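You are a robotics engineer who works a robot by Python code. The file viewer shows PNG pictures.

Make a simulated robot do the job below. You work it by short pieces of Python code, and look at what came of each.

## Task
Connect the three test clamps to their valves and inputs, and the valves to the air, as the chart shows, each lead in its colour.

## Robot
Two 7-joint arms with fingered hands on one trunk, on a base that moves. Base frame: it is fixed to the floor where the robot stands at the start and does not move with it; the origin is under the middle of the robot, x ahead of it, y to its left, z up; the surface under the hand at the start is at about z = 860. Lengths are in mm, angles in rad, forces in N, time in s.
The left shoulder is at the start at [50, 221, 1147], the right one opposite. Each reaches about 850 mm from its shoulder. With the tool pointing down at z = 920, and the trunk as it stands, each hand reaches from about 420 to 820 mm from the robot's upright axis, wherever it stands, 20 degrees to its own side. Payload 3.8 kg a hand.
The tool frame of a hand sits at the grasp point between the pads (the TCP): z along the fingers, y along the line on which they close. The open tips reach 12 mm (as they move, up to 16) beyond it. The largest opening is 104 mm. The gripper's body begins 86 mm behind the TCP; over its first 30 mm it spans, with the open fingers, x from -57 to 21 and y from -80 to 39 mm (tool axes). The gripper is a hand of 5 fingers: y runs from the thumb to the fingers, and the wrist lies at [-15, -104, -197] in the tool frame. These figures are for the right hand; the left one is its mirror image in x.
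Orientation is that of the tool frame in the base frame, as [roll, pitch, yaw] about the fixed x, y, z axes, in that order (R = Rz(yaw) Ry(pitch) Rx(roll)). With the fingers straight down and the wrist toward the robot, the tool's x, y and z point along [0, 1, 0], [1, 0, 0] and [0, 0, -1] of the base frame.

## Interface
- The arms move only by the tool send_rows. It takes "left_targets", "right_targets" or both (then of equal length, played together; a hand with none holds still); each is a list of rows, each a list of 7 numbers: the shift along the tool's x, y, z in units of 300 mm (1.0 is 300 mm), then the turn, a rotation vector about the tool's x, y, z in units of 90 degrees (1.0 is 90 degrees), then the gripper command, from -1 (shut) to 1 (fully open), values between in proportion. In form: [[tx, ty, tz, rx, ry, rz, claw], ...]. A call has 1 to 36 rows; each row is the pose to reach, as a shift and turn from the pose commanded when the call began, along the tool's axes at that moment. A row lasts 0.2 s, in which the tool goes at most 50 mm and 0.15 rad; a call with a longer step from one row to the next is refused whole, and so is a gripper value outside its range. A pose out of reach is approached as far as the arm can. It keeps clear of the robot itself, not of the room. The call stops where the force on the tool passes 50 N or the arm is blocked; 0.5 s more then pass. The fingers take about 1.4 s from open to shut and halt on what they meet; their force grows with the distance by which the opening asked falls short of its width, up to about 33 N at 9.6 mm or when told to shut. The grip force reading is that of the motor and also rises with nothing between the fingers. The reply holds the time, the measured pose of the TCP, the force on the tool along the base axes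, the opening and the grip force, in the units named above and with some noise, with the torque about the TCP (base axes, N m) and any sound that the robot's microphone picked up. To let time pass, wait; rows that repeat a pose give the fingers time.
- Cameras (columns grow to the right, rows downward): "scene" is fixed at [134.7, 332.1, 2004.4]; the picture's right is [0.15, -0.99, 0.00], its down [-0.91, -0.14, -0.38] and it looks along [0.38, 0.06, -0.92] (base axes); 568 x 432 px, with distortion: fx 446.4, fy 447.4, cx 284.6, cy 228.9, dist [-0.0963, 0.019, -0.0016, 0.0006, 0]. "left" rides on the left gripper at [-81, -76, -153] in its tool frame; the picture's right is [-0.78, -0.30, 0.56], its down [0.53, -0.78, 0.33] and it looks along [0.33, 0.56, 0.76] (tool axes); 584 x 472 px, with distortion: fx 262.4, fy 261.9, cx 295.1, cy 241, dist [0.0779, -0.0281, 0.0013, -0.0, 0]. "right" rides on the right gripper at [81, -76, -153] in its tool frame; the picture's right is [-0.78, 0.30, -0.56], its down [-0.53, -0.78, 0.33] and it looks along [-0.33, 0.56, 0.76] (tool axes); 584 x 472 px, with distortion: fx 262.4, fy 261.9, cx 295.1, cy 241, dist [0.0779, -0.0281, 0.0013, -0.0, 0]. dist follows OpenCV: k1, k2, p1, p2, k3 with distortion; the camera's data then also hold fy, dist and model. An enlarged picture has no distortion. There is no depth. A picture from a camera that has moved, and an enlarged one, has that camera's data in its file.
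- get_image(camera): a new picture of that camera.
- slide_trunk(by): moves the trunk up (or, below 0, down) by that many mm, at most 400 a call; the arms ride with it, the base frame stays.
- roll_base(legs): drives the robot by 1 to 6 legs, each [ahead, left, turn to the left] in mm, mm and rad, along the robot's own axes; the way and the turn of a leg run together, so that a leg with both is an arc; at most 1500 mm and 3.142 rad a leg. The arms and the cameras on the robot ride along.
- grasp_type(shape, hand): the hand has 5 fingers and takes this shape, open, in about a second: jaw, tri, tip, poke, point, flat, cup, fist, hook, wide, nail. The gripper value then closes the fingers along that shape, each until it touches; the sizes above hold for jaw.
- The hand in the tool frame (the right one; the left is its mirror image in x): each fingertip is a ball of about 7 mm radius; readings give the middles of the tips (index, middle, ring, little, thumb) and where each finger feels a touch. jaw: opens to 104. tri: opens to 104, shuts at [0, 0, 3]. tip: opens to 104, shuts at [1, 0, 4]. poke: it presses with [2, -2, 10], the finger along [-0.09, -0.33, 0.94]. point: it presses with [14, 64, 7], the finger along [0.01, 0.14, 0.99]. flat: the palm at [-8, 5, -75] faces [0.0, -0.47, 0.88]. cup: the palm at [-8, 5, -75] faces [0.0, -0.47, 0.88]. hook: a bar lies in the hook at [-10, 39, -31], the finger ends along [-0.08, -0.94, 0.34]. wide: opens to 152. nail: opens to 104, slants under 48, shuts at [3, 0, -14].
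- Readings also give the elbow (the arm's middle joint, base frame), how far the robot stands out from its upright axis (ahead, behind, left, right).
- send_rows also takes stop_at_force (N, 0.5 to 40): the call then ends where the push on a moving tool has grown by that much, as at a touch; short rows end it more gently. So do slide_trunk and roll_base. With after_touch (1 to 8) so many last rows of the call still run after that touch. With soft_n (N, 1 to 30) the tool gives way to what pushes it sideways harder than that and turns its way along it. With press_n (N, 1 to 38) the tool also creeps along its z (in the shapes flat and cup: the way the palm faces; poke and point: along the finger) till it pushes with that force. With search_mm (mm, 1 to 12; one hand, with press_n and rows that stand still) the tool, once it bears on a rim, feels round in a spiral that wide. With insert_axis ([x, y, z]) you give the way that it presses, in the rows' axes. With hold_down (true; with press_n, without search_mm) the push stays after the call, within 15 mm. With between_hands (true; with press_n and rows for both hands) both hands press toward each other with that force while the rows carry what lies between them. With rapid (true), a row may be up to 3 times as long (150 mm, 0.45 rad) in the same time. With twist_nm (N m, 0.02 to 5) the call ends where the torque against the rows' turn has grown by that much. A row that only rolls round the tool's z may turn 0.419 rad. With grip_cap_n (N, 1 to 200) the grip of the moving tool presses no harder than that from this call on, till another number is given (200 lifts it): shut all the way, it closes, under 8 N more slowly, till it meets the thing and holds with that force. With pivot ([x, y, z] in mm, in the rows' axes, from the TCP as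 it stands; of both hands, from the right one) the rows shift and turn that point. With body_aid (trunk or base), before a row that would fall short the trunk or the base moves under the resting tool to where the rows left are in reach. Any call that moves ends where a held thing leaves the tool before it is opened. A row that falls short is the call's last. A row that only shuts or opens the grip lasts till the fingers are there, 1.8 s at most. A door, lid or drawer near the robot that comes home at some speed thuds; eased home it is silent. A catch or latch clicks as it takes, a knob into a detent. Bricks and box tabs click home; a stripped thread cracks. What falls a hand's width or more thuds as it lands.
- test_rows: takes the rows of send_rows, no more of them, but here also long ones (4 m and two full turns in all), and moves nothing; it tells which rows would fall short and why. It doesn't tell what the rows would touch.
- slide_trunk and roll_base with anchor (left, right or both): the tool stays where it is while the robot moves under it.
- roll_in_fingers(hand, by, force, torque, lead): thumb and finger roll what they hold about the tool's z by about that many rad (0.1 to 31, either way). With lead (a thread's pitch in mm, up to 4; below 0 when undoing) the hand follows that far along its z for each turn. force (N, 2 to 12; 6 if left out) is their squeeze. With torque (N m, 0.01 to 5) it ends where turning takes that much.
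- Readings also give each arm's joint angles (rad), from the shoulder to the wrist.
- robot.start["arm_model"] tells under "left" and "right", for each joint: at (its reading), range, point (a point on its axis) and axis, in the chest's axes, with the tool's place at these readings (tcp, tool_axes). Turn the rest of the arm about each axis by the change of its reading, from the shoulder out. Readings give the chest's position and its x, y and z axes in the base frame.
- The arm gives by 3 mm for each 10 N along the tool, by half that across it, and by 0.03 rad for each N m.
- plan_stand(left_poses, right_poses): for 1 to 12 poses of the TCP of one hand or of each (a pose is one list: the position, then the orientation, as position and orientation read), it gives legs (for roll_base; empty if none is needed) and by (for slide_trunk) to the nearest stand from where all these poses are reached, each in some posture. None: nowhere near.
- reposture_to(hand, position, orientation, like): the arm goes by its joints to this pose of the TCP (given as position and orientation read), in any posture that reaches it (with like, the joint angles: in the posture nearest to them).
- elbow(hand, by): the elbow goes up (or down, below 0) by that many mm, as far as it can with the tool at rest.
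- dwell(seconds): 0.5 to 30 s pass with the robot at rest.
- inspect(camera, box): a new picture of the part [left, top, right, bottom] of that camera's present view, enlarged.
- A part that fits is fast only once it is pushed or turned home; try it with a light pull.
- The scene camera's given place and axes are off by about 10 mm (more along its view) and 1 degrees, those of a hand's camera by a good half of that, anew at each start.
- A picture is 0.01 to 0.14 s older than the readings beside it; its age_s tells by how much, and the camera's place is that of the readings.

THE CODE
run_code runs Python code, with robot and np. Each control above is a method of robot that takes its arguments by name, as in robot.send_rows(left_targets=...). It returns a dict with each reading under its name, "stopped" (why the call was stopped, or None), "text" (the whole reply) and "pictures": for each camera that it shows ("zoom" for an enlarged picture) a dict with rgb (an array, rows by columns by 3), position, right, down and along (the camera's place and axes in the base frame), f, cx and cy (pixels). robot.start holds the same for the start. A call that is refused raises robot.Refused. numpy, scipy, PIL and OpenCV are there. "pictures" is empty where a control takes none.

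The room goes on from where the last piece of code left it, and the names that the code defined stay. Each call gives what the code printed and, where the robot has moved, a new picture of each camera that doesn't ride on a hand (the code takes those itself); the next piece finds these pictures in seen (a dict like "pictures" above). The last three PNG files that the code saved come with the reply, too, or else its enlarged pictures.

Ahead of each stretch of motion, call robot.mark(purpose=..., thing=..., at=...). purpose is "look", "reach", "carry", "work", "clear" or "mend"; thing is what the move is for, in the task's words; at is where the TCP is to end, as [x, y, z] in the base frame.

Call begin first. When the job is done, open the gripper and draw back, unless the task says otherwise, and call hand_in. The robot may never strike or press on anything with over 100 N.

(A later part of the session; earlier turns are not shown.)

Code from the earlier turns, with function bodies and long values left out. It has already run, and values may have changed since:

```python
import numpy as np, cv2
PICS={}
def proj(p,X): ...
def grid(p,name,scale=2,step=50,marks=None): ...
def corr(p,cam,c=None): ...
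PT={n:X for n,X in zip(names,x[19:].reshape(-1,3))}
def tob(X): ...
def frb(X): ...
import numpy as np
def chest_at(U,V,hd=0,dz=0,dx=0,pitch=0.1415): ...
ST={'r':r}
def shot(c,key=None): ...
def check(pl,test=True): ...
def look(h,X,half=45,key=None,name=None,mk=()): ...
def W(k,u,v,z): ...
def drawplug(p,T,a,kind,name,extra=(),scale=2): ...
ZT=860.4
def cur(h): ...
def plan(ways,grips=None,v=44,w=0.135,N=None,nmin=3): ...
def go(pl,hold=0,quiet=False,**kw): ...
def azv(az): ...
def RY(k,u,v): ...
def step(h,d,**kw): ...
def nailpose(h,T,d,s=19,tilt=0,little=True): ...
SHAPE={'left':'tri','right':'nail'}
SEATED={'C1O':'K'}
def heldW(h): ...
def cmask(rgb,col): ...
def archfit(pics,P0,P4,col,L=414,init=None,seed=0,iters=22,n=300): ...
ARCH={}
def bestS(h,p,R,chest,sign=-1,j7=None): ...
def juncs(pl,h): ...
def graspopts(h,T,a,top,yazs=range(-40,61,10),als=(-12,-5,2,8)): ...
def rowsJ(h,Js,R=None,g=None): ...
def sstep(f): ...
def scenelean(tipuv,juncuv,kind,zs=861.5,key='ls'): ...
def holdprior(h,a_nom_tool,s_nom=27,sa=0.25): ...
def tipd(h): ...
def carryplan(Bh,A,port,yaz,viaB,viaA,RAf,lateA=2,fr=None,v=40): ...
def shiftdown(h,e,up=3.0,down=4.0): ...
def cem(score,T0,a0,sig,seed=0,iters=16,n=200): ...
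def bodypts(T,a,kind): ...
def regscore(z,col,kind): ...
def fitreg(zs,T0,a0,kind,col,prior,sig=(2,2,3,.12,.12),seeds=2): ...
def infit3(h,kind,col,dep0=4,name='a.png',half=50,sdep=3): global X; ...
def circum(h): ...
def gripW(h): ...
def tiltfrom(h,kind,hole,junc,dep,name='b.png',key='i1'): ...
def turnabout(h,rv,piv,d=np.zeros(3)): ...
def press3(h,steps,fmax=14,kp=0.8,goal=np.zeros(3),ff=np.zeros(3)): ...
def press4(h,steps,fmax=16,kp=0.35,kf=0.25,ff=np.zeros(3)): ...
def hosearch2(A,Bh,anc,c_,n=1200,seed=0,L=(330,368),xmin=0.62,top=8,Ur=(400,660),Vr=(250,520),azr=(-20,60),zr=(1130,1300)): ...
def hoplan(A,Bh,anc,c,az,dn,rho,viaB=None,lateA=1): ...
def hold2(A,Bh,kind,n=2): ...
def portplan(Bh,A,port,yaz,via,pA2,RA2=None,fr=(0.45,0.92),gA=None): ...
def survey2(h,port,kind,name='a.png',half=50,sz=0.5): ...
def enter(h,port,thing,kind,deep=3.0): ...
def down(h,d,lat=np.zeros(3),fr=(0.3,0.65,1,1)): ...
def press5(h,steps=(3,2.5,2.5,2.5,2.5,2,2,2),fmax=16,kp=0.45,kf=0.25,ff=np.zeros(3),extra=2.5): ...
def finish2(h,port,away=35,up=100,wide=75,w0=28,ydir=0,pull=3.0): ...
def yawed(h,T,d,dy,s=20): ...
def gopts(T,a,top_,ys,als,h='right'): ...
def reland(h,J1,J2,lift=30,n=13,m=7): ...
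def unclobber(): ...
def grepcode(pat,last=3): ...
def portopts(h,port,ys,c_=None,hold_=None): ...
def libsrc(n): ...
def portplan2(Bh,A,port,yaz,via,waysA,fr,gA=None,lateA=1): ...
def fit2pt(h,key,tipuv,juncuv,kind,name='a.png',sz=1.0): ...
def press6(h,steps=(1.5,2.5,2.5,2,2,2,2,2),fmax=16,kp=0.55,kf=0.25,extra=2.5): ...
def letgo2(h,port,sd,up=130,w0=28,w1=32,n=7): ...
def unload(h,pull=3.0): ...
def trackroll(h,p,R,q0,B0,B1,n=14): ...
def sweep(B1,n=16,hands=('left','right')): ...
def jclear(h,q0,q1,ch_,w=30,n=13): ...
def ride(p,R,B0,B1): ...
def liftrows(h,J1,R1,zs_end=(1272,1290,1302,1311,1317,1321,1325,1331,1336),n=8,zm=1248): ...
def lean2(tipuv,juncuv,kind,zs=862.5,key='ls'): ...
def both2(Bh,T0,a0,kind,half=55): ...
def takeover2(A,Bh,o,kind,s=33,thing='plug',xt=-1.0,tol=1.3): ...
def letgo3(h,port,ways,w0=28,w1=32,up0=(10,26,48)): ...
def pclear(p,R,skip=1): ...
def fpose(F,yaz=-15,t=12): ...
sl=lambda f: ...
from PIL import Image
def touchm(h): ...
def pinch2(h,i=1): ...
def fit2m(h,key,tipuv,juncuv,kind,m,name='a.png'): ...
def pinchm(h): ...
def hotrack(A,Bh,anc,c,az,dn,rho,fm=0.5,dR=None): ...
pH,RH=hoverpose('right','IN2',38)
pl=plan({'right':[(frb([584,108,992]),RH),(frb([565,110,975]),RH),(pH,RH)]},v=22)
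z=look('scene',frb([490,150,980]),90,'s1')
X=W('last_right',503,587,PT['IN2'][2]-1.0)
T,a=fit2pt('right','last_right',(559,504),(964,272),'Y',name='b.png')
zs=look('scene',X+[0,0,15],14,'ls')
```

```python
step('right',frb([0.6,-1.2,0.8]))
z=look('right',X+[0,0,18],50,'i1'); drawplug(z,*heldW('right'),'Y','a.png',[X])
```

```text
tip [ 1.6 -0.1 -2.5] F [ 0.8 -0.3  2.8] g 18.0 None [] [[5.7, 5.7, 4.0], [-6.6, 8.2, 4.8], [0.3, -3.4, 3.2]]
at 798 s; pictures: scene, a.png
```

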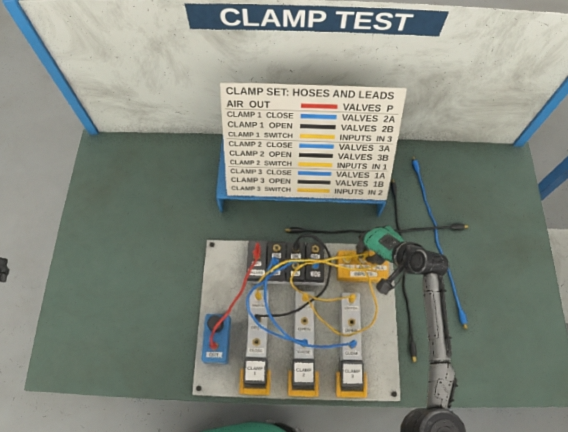

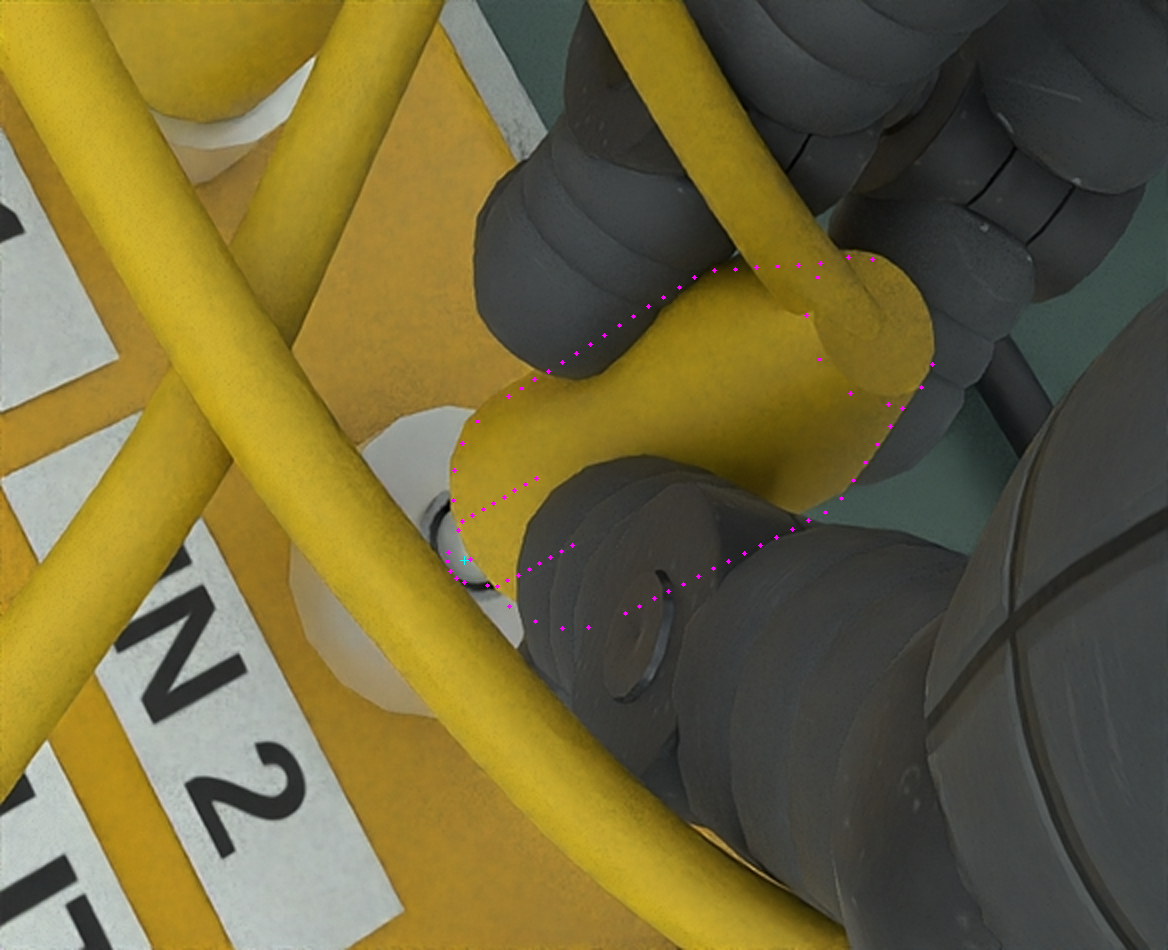

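```python
T_,a_,Xh=tiltfrom('right','Y',(473,544),(874,323),2.3)
tilt=np.degrees(np.arccos(-a_[2]))
if tilt<3.3:
    X=Xh; ok=press5('right',steps=(2.5,2.5,2.5,2.5,2.5,2,2,2,2)); print(ok)
    z=look('right',X+[0,0,18],50,'i1'); drawplug(z,*heldW('right'),'Y','a.png',[X])
```

```text
hole [1.2 0.6 0. ] axis [  -1.2    1.  -100. ]
right tip(tool) [-2.4 -1.1 33.6] alpha -2.2 ay -5.0 s 30.4 off [-1.   1.2  0.1] tip(bench) [546.5 108.5 916. ] tilt 0.9
tip [-1.8  0.6 -2.8] grip [-1.4  0.4] [-0.9  2.9] F [-0.1  0.2  3.2] None []
tip [-0.3 -1.  -4. ] grip [-0.  -1.3] [-0.9  2.9] F [0.4 0.8 4.1] None []
tip [ 0.1 -0.5 -6.4] grip [ 0.4 -0.8] [-0.9  2.9] F [-0.2  0.3  5.9] None []
tip [-1.3 -0.5 -7.3] grip [-1.1 -0.8] [-0.9  2.9] F [-0.6 -1.4  8.1] None []
tip [-0.6 -0.9 -8.1] grip [-0.4 -1.2] [-0.9  2.9] F [-0.2  0.2 10.2] None []
tip [-1.7 -0.4 -9.5] grip [-1.5 -0.8] [-0.9  2.9] F [ 0.4  0.7 13.1] None []
tip [ -1.1   1.1 -14.3] grip [-0.9  0.8] [-0.9  2.9] F [-2.5 -0.1 12.1] None ['heard: snap']
tip [ -1.1  -1.1 -13.2] grip [-0.9 -1.4] [-0.9  2.9] F [-1.7 -0.5 12.8] None []
True
at 803 s; pictures: scene, b.png, a.png
```

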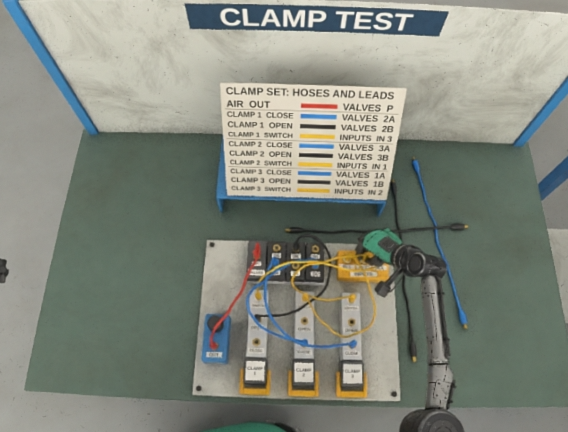

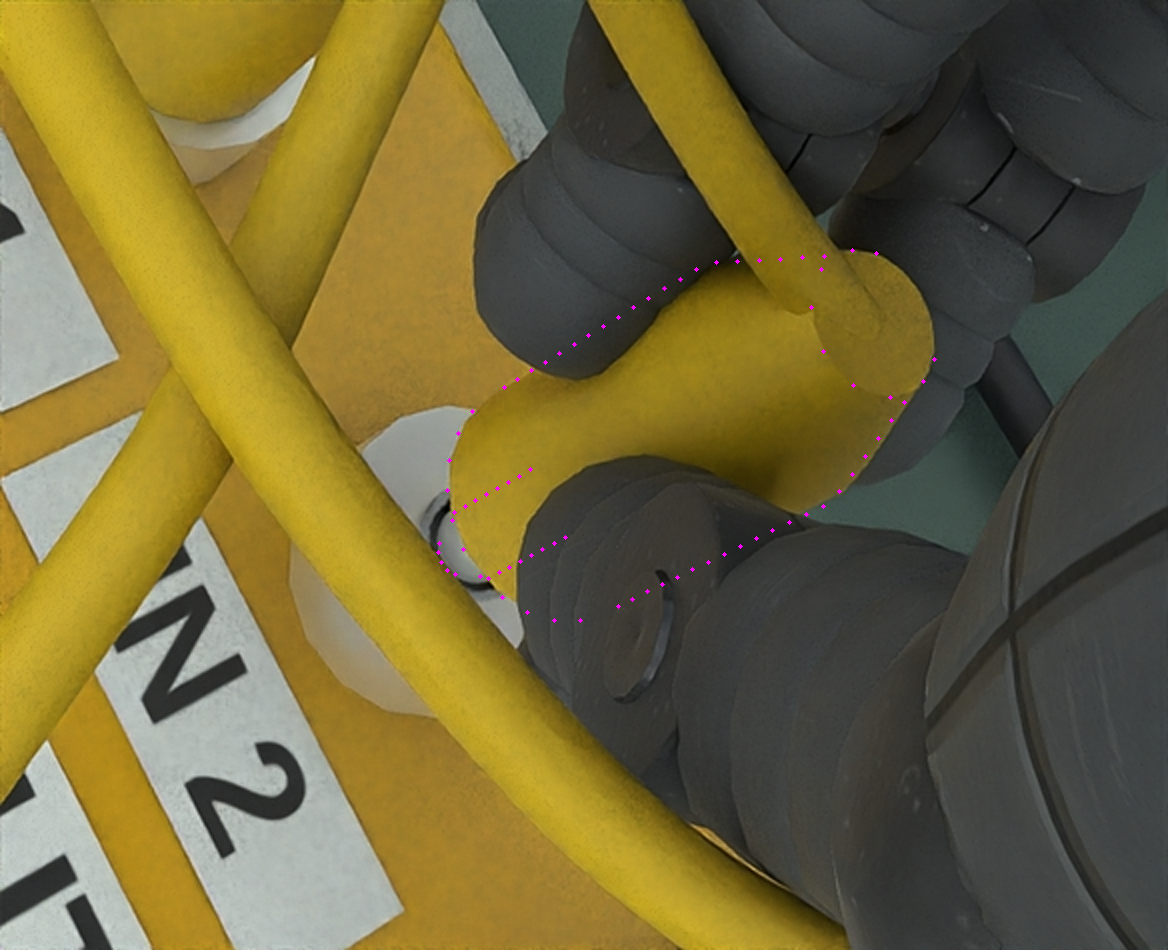

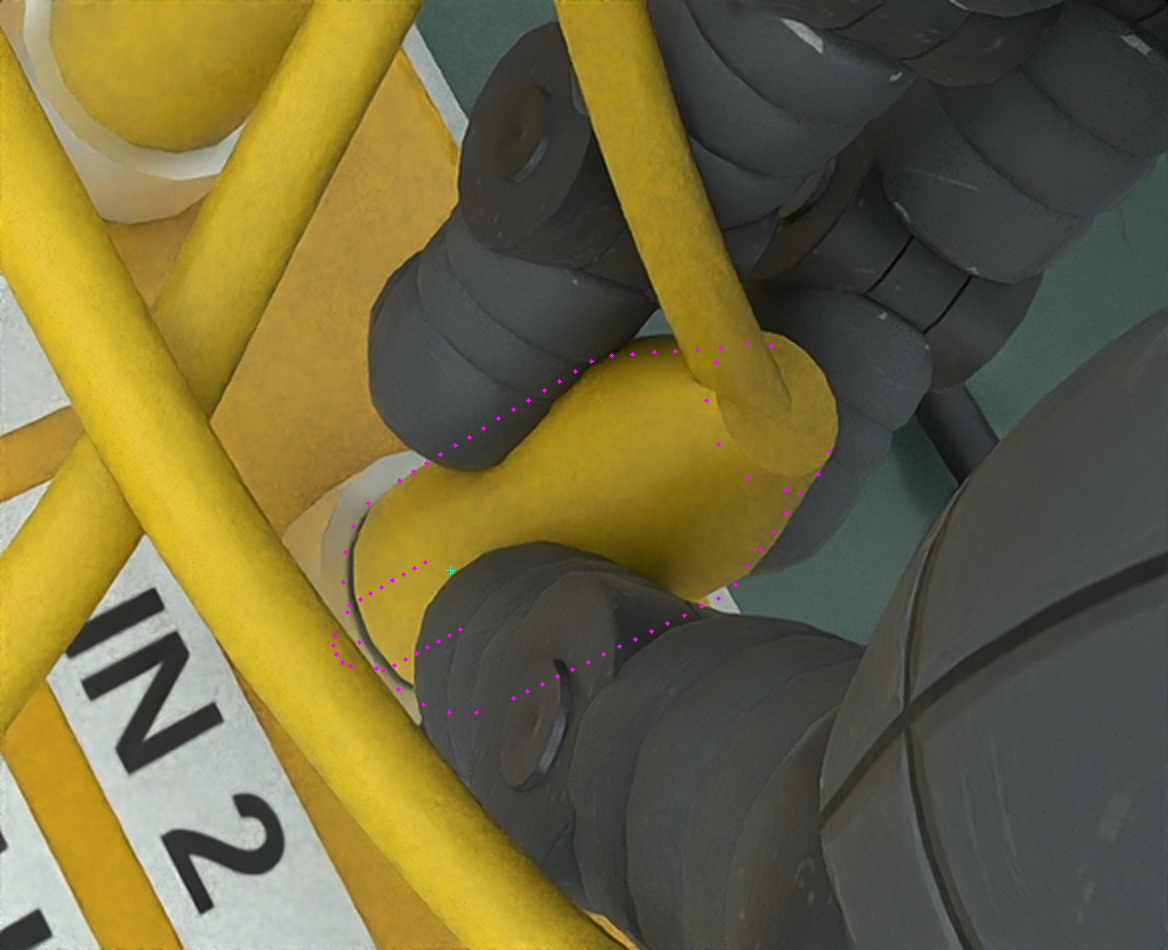

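```python
unload('right',6); SEATED['IN2']='Y3'
r=letgo2('right','IN2',[45,-45,0],up=170,w0=26,w1=28)
z=look('scene',frb([470,230,980]),90,'s1'); grid(z,'a.png'); grid(shot('right','r'),'b.png')
```

```text
pull: tip [ -1.1  -0.2 -12.1] F [-0.4 -0.3 -2.4] []
t 804.6 None [] right [544.  108.2 942. ] F [2.0, -0.7, 0.3] w 29.5 g 0.1 tips [8.0, 19.7, 4.7] [-0.4, -24.0, 3.1] touch []
['right hand out of reach, approached as far as the arm can: row 7 (row 7: the arm is stretched; short by 17.0 mm and 0.0 rad)', "right joints allow a turn about the tool's z of: [0.0, 0.0]"]
err [ 2.8 -1.5 14.8] 0.003 t 806.5 None [] right [ 585.9   64.7 1096.5] F [0.1, -0.9, 0.4] w 27.7 g 0.0 tips [9.1, 20.8, 3.7] [0.1, -21.8, 3.4] touch []
at 807 s; pictures: scene, a.png, b.png
```

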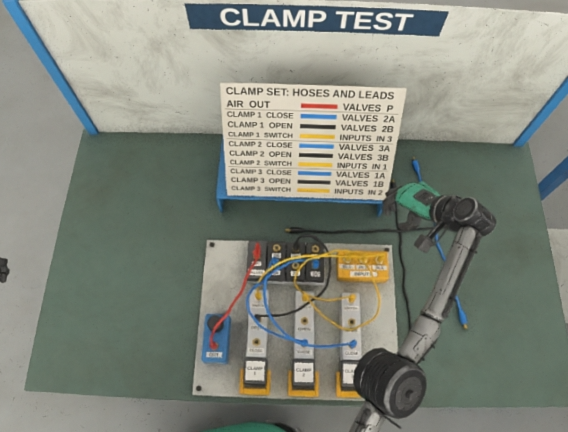

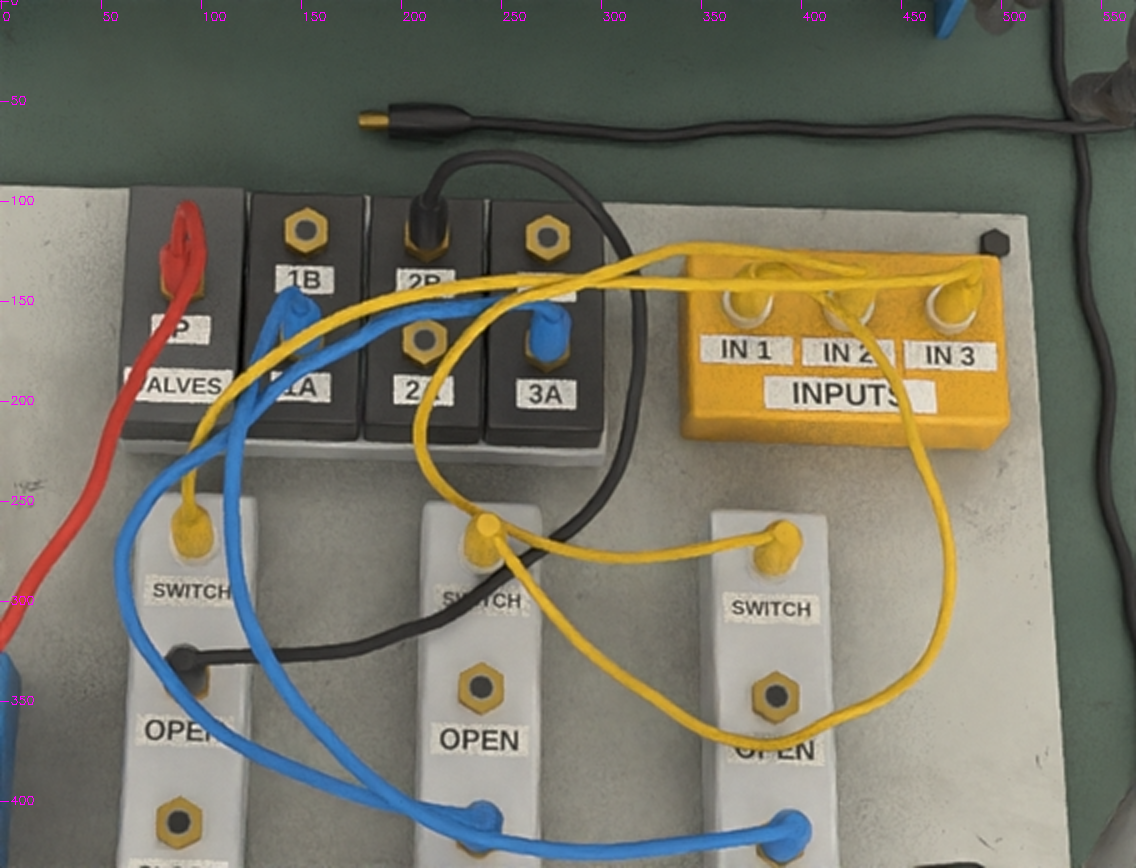

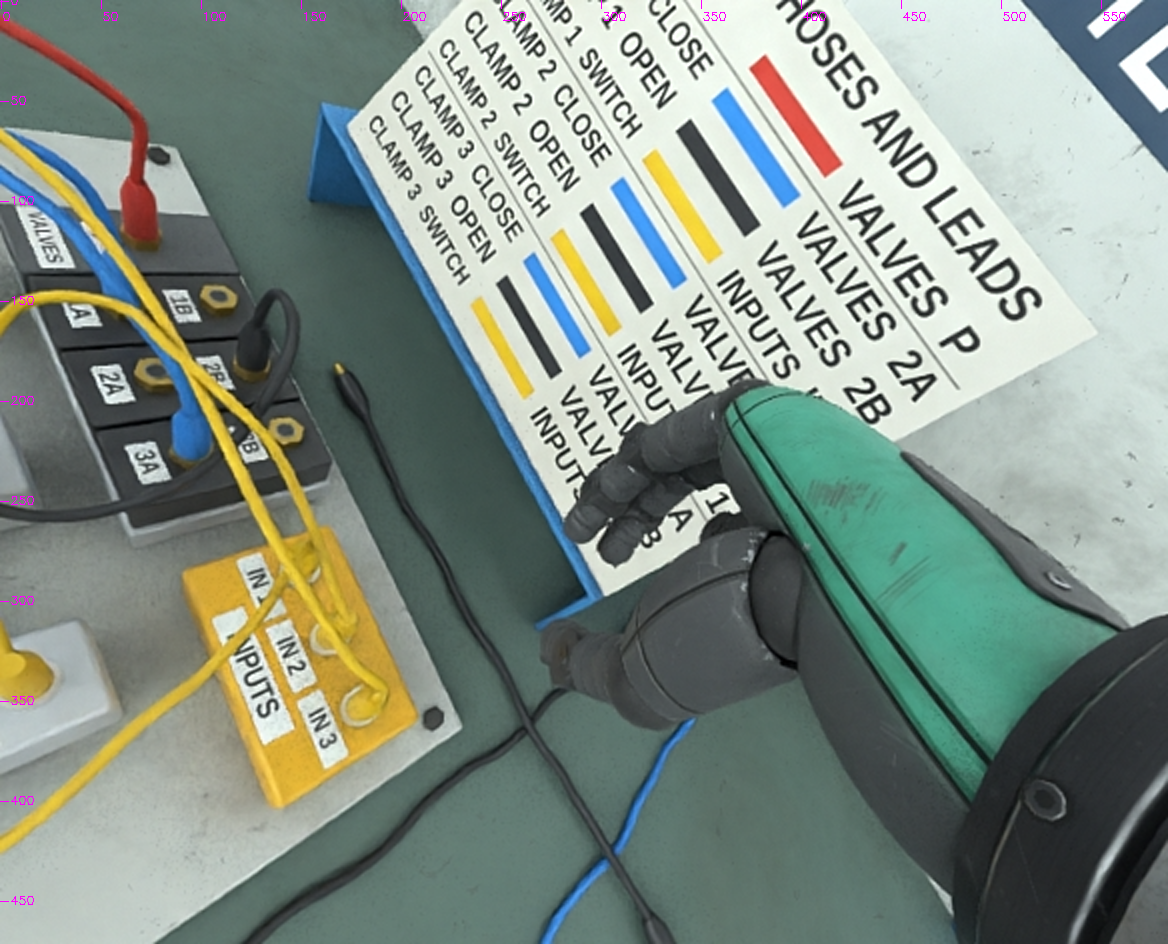

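```python
s_=look('scene',frb([470,230,980]),95,'s1'); r_=PICS['r']; l_=shot('left','l')
def ctrl(C):
    t=np.linspace(0,1,len(C))[:,None]; Bm=np.hstack([(1-t)**4,4*t*(1-t)**3,6*t**2*(1-t)**2,4*t**3*(1-t),t**4])
    return np.linalg.lstsq(Bm[:,1:4],C-Bm[:,:1]*C[0]-Bm[:,4:]*C[-1],rcond=None)[0]
up37=np.array([0,0,37.])
# Y3 by hand-picked correspondences first
g3=np.array([frb(x) for x in [[439,146,957],[430,200,950],[438,250,965],[470,290,1000],[505,270,1030],[520,225,1040],[540,170,1020],[546,110,955]]])
from scipy.interpolate import splprep,splev
tck,_=splprep(g3.T,s=0,k=3); G3=np.array(splev(np.linspace(0,1,40),tck)).T
new={}
for k,a_,b_,ini in [('Y1','C2S','IN1',ctrl(ARCH['Y1'])),('Y2','C1S','IN3',ctrl(ARCH['Y2'])),('Y3','C3S','IN2',ctrl(G3))]:
    out=[archfit([s_,r_],PT[a_]+up37,PT[b_]+up37,'yellow',init=ini,seed=sd) for sd in range(2)]; C,c=min(out,key=lambda x:x[1]); new[k]=C; print(k,round(c),[tob(p).round().astype(int).tolist() for p in C[::4]])
def showarch(pic,AR,name):
    im=cv2.resize(pic['rgb'],None,fx=2,fy=2,interpolation=cv2.INTER_CUBIC); q=corr(pic,pic['cam'])
    for i,k in enumerate(AR):
        C=AR[k]; ok=(C-q['position'])@q['along']>30
        for u,v in proj(q,C[ok]): cv2.circle(im,(int(u*2),int(v*2)),3,[(255,0,255),(0,255,255),(255,255,255),(0,255,0),(255,128,0),(255,0,0),(0,0,255),(128,255,128),(128,0,255),(0,0,0)][i%10],-1)
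    Image.fromarray(im).save(name)
showarch(s_,new,'a.png'); showarch(r_,new,'b.png'); grid(l_,'c.png')
```

```text
Y1 164 [[439, 260, 957], [401, 196, 957], [377, 162, 970], [368, 153, 988], [374, 163, 1004], [393, 184, 1016], [423, 207, 1021], [459, 225, 1015], [497, 226, 1000], [529, 198, 977]]
Y2 114 [[439, 375, 957], [501, 329, 951], [541, 306, 950], [566, 292, 953], [581, 273, 958], [591, 245, 966], [596, 205, 974], [596, 157, 979], [589, 109, 979], [571, 75, 971]]
Y3 112 [[438, 145, 957], [482, 204, 950], [514, 250, 947], [539, 278, 947], [561, 289, 948], [580, 282, 951], [595, 259, 954], [604, 223, 956], [601, 180, 958], [580, 137, 958]]
at 807 s; pictures: a.png, b.png, c.png
```

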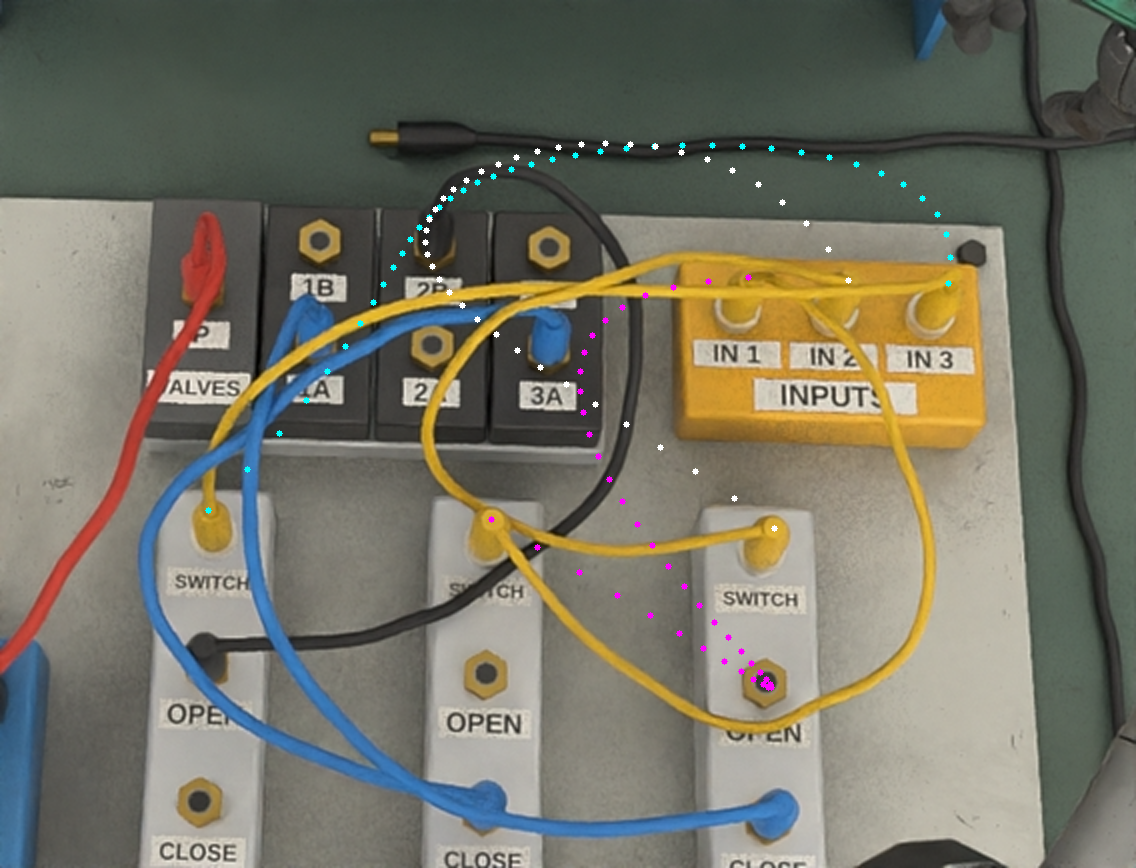

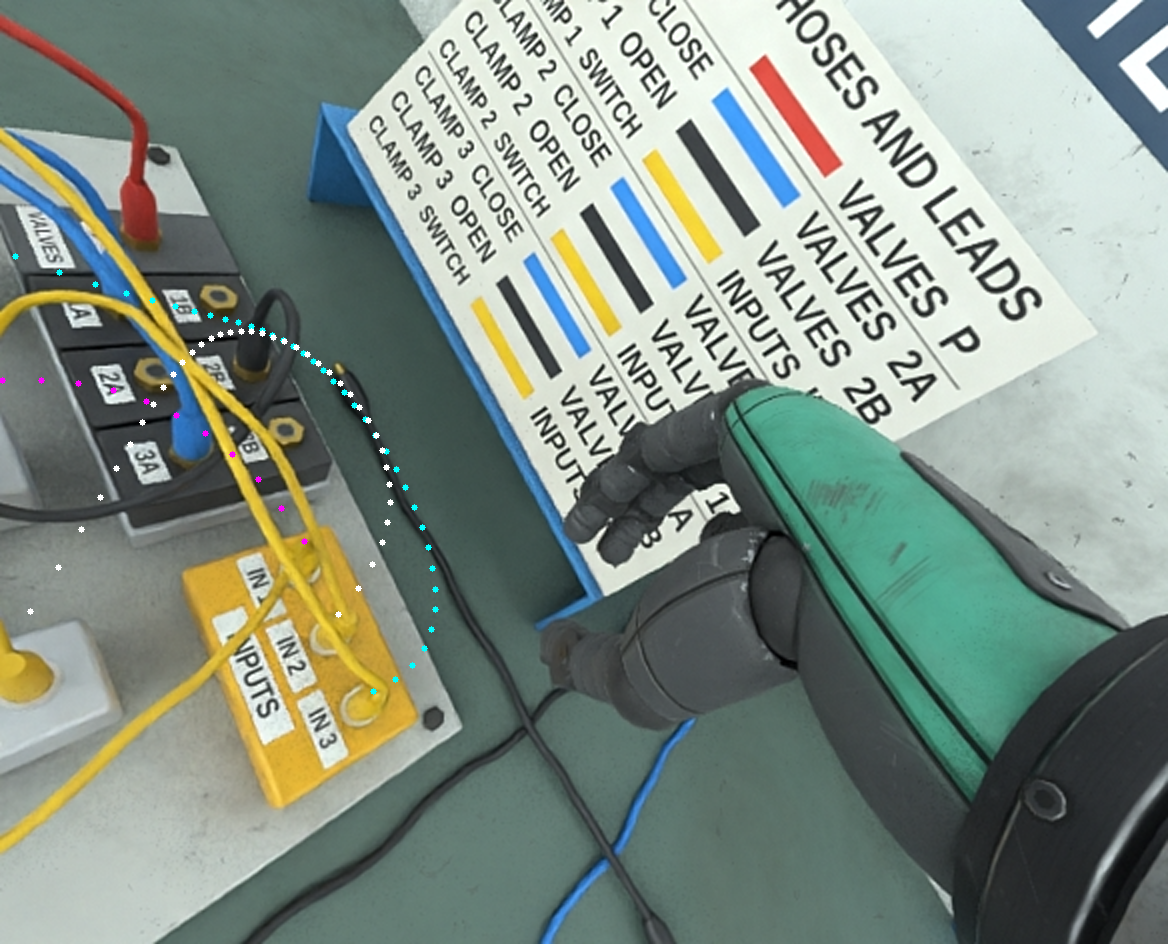

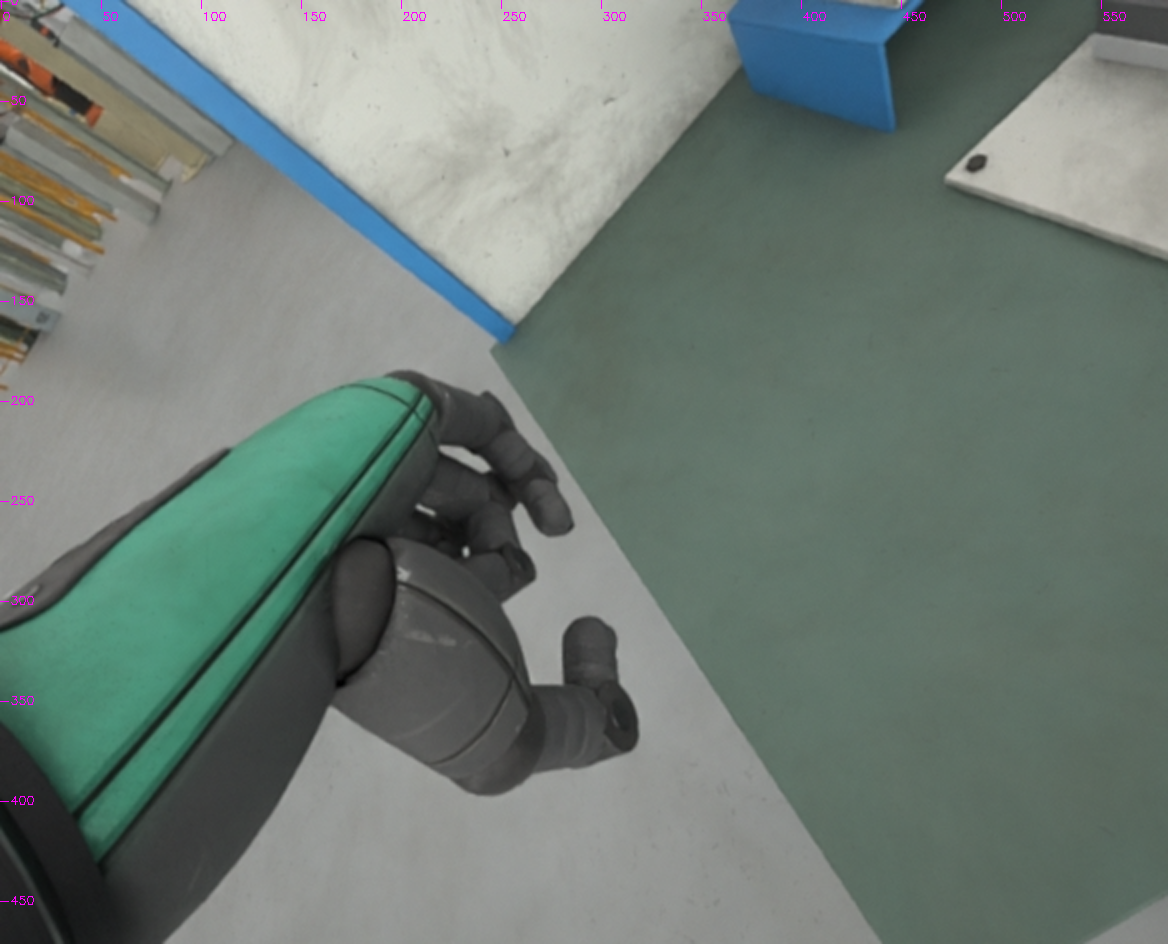

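```python
from scipy.interpolate import CubicSpline
from scipy.ndimage import distance_transform_edt, map_coordinates
def archfit2(key,poly,others,col,z0,z1,zin,L=413,n=40,seed=0,K=5,wimg=1.0):
    poly=np.array(poly,float); tck,_=splprep(poly.T,s=0,k=3); px=np.array(splev(np.linspace(0,1,n),tck)).T
    rays=[RY(key,u,v) for u,v in px]; O=np.array([r[0] for r in rays]); D=np.array([r[1] for r in rays])
    Q=[corr(p,p['cam']) for p in others]; DT=[distance_transform_edt(~cmask(p['rgb'],col)) for p in others]
    tk=np.r_[0,0.04,np.linspace(0,1,K)[1:-1],0.96,1]; t=np.linspace(0,1,n)
    def cv(x):
        z=np.interp(t,tk,np.r_[z0,x,z1]) if False else __import__('scipy').interpolate.PchipInterpolator(tk,np.r_[z0,x,z1])(t); return O+D*((z-O[:,2])/D[:,2])[:,None]
    def cost(x,cap):
        C=cv(x); dl=np.linalg.norm(np.diff(C,axis=0),axis=1); tn=np.diff(C,axis=0)/dl[:,None]; c=((dl.sum()-L)/6)**2+(np.maximum(0,915-C[:,2])**2).sum()*0.02+((np.diff(tn,axis=0)**2).sum(1)/((dl[1:]+dl[:-1])/2)).sum()*300
        for q,Dm in zip(Q,DT):
            uv=proj(q,C); zc=(C-q['position'])@q['along']; ok=(uv[:,0]>0)&(uv[:,0]<Dm.shape[1]-1)&(uv[:,1]>0)&(uv[:,1]<Dm.shape[0]-1)&(zc>0.45*np.linalg.norm(C-q['position'],axis=1))
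            v=np.full(len(C),cap*0.3); v[ok]=np.minimum(cap,map_coordinates(Dm,uv[ok].T[::-1],order=1)*zc[ok]/q['f']); c+=wimg*v.sum()/cap*3
        return c
    rng=np.random.default_rng(seed); mu=np.array(zin,float); Cv=np.eye(len(mu))*18**2
    for i in range(16):
        cap=max(6,30*0.85**i); X_=rng.multivariate_normal(mu,Cv,160); S=np.array([cost(x,cap) for x in X_]); E=X_[np.argsort(S)[:20]]; Cv=0.4*Cv+0.75*np.cov(E.T); mu=E.mean(0)
    C=cv(mu); print('cost',round(cost(mu,6)),'len',round(np.linalg.norm(np.diff(C,axis=0),axis=1).sum()),[tob(p).round().astype(int).tolist() for p in C[::4]]); return C
pY1=[(490,520),(560,610),(650,690),(740,726),(820,706),(900,662),(928,570),(905,460),(870,365),(820,308),(770,279),(750,278)]
pY2=[(208,512),(212,450),(260,385),(340,328),(440,298),(560,289),(700,291),(830,293),(920,286),(962,272),(950,282)]
pY3=[(774,528),(690,545),(610,550),(530,535),(460,495),(429,435),(455,355),(520,305),(600,283),(690,259),(770,264),(848,280)]
new={}
new['Y1']=archfit2('s1',pY1,[r_],'Y',957,956,[955,930,950,1000,980])
new['Y2']=archfit2('s1',pY2,[r_],'Y',957,956,[985,1040,1040,1030,985])
new['Y3']=archfit2('s1',pY3,[r_],'Y',957,956,[955,950,1000,1020,980])
showarch(s_,new,'a.png'); showarch(r_,new,'b.png')
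```

```text
cost 49 len 411 [[439, 261, 957], [412, 235, 935], [388, 205, 917], [367, 169, 917], [370, 131, 927], [386, 96, 941], [419, 85, 963], [454, 94, 983], [494, 105, 981], [529, 127, 971]]
cost 29 len 414 [[439, 376, 957], [464, 368, 997], [485, 343, 1021], [503, 312, 1023], [513, 277, 1020], [517, 241, 1018], [518, 206, 1018], [519, 169, 1018], [520, 133, 1016], [526, 95, 1005]]
cost 39 len 412 [[438, 146, 957], [434, 181, 942], [434, 217, 931], [442, 255, 935], [461, 283, 963], [491, 281, 988], [513, 255, 1006], [520, 221, 1019], [534, 185, 1012], [542, 143, 983]]
at 807 s; pictures: a.png, b.png
```

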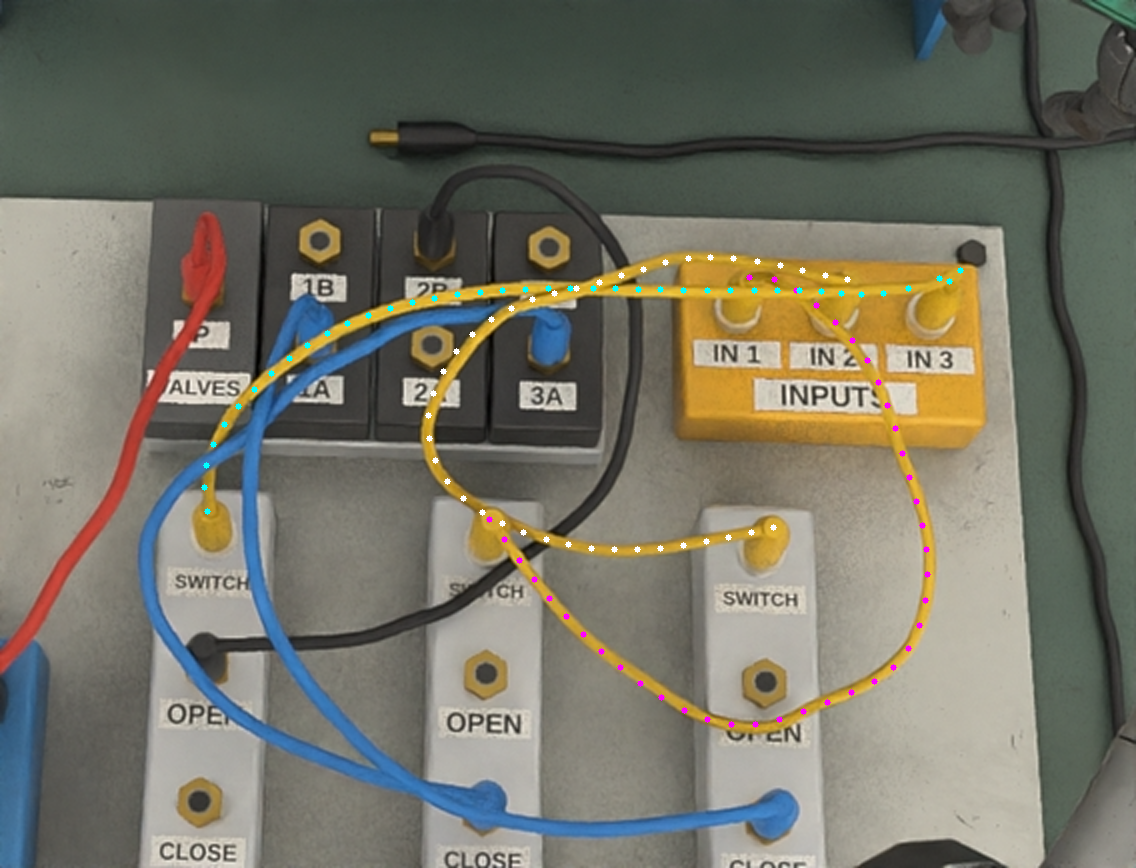

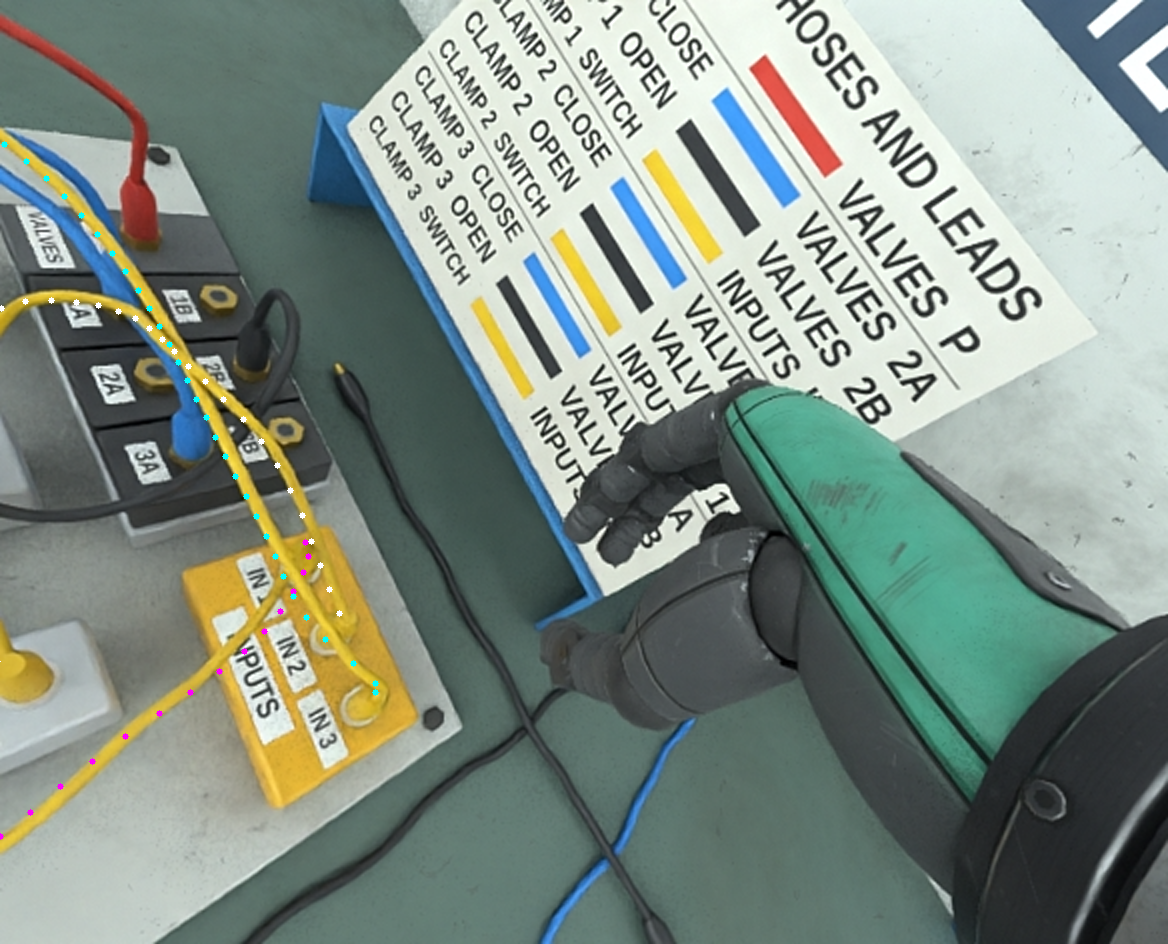

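```python
ARCH.update(new)
showarch(s_,{k:ARCH[k] for k in ('R','B1','B2','K1')},'b.png')
z=look('scene',frb([590,-90,865]),110,'sr'); grid(z,'a.png')
SH0=dict(SHAPE); SHAPE.update({'left':'tri','right':'nail'})
cands={'KHr':((667,-199),-88),'KVn':((296,-17),180),'BRn':((380,-158),-172),'KVf':((810,7),3),'BRf':((885,-62),8)}
for k,(uv,th) in cands.items():
    pk,Rk=nailpose('right',frb([*uv,ZT+8]),azv(th),20,0); out=[]
    for U in (-250,-180,-115,-60,-5):
        for V in (-100,-40,44,120,200,300,400,480):
            for hd in (-1.2,-0.9,-0.6,-0.4,-0.2,0,0.3,0.6,0.9,1.15):
                sc,q=bestS('right',pk,Rk,chest_at(U,V,hd))
                if sc>0.15: out.append((sc,U,V,hd))
    out.sort(reverse=True); print(k,len(out),out[:6]); print('   near mirror stand',sorted(out,key=lambda o:abs(o[1]+115)/100+abs(o[2]-44)/100+abs(o[3]+0.2)*3)[:6])
SHAPE.update(SH0)
```

```text
KHr 101 [(1.08, -5, 200, 0.3), (1.02, -60, -40, 0.3), (1.01, -60, 44, 0.3), (1.01, -115, -40, 0.6), (0.99, -115, -100, 0.6), (0.97, -5, 44, 0)]
   near mirror stand [(0.67, -5, 44, -0.2), (0.59, -60, 44, 0), (0.64, -115, 44, 0.3), (0.97, -5, 44, 0), (0.16, -5, 44, -0.4), (0.61, -5, 120, -0.2)]
KVn 161 [(0.68, -180, 480, 1.15), (0.68, -250, 480, 1.15), (0.68, -250, 480, 0.9), (0.68, -250, 480, 0.6), (0.68, -250, 400, 1.15), (0.66, -180, 480, 0.3)]
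   near mirror stand [(0.17, -115, 44, -0.2), (0.23, -180, 44, -0.2), (0.21, -115, 120, -0.2), (0.23, -180, 44, 0), (0.28, -115, 120, -0.4), (0.37, -180, 120, -0.2)]
BRn 226 [(0.92, -5, 480, 0.9), (0.88, -60, 480, 1.15), (0.88, -115, 480, 0.9), (0.87, -115, 400, 1.15), (0.87, -180, 400, 1.15), (0.84, -115, 400, 0.9)]
   near mirror stand [(0.4, -115, 44, -0.2), (0.38, -60, 44, -0.2), (0.39, -115, 44, 0), (0.35, -115, 44, -0.4), (0.42, -180, 44, -0.2), (0.43, -115, 120, -0.2)]
KVf 3 [(0.35, -5, -40, 1.15), (0.33, -5, -100, 1.15), (0.24, -5, 44, 1.15)]
   near mirror stand [(0.24, -5, 44, 1.15), (0.35, -5, -40, 1.15), (0.33, -5, -100, 1.15)]
BRf 0 []
   near mirror stand []
at 807 s; pictures: b.png, a.png
```

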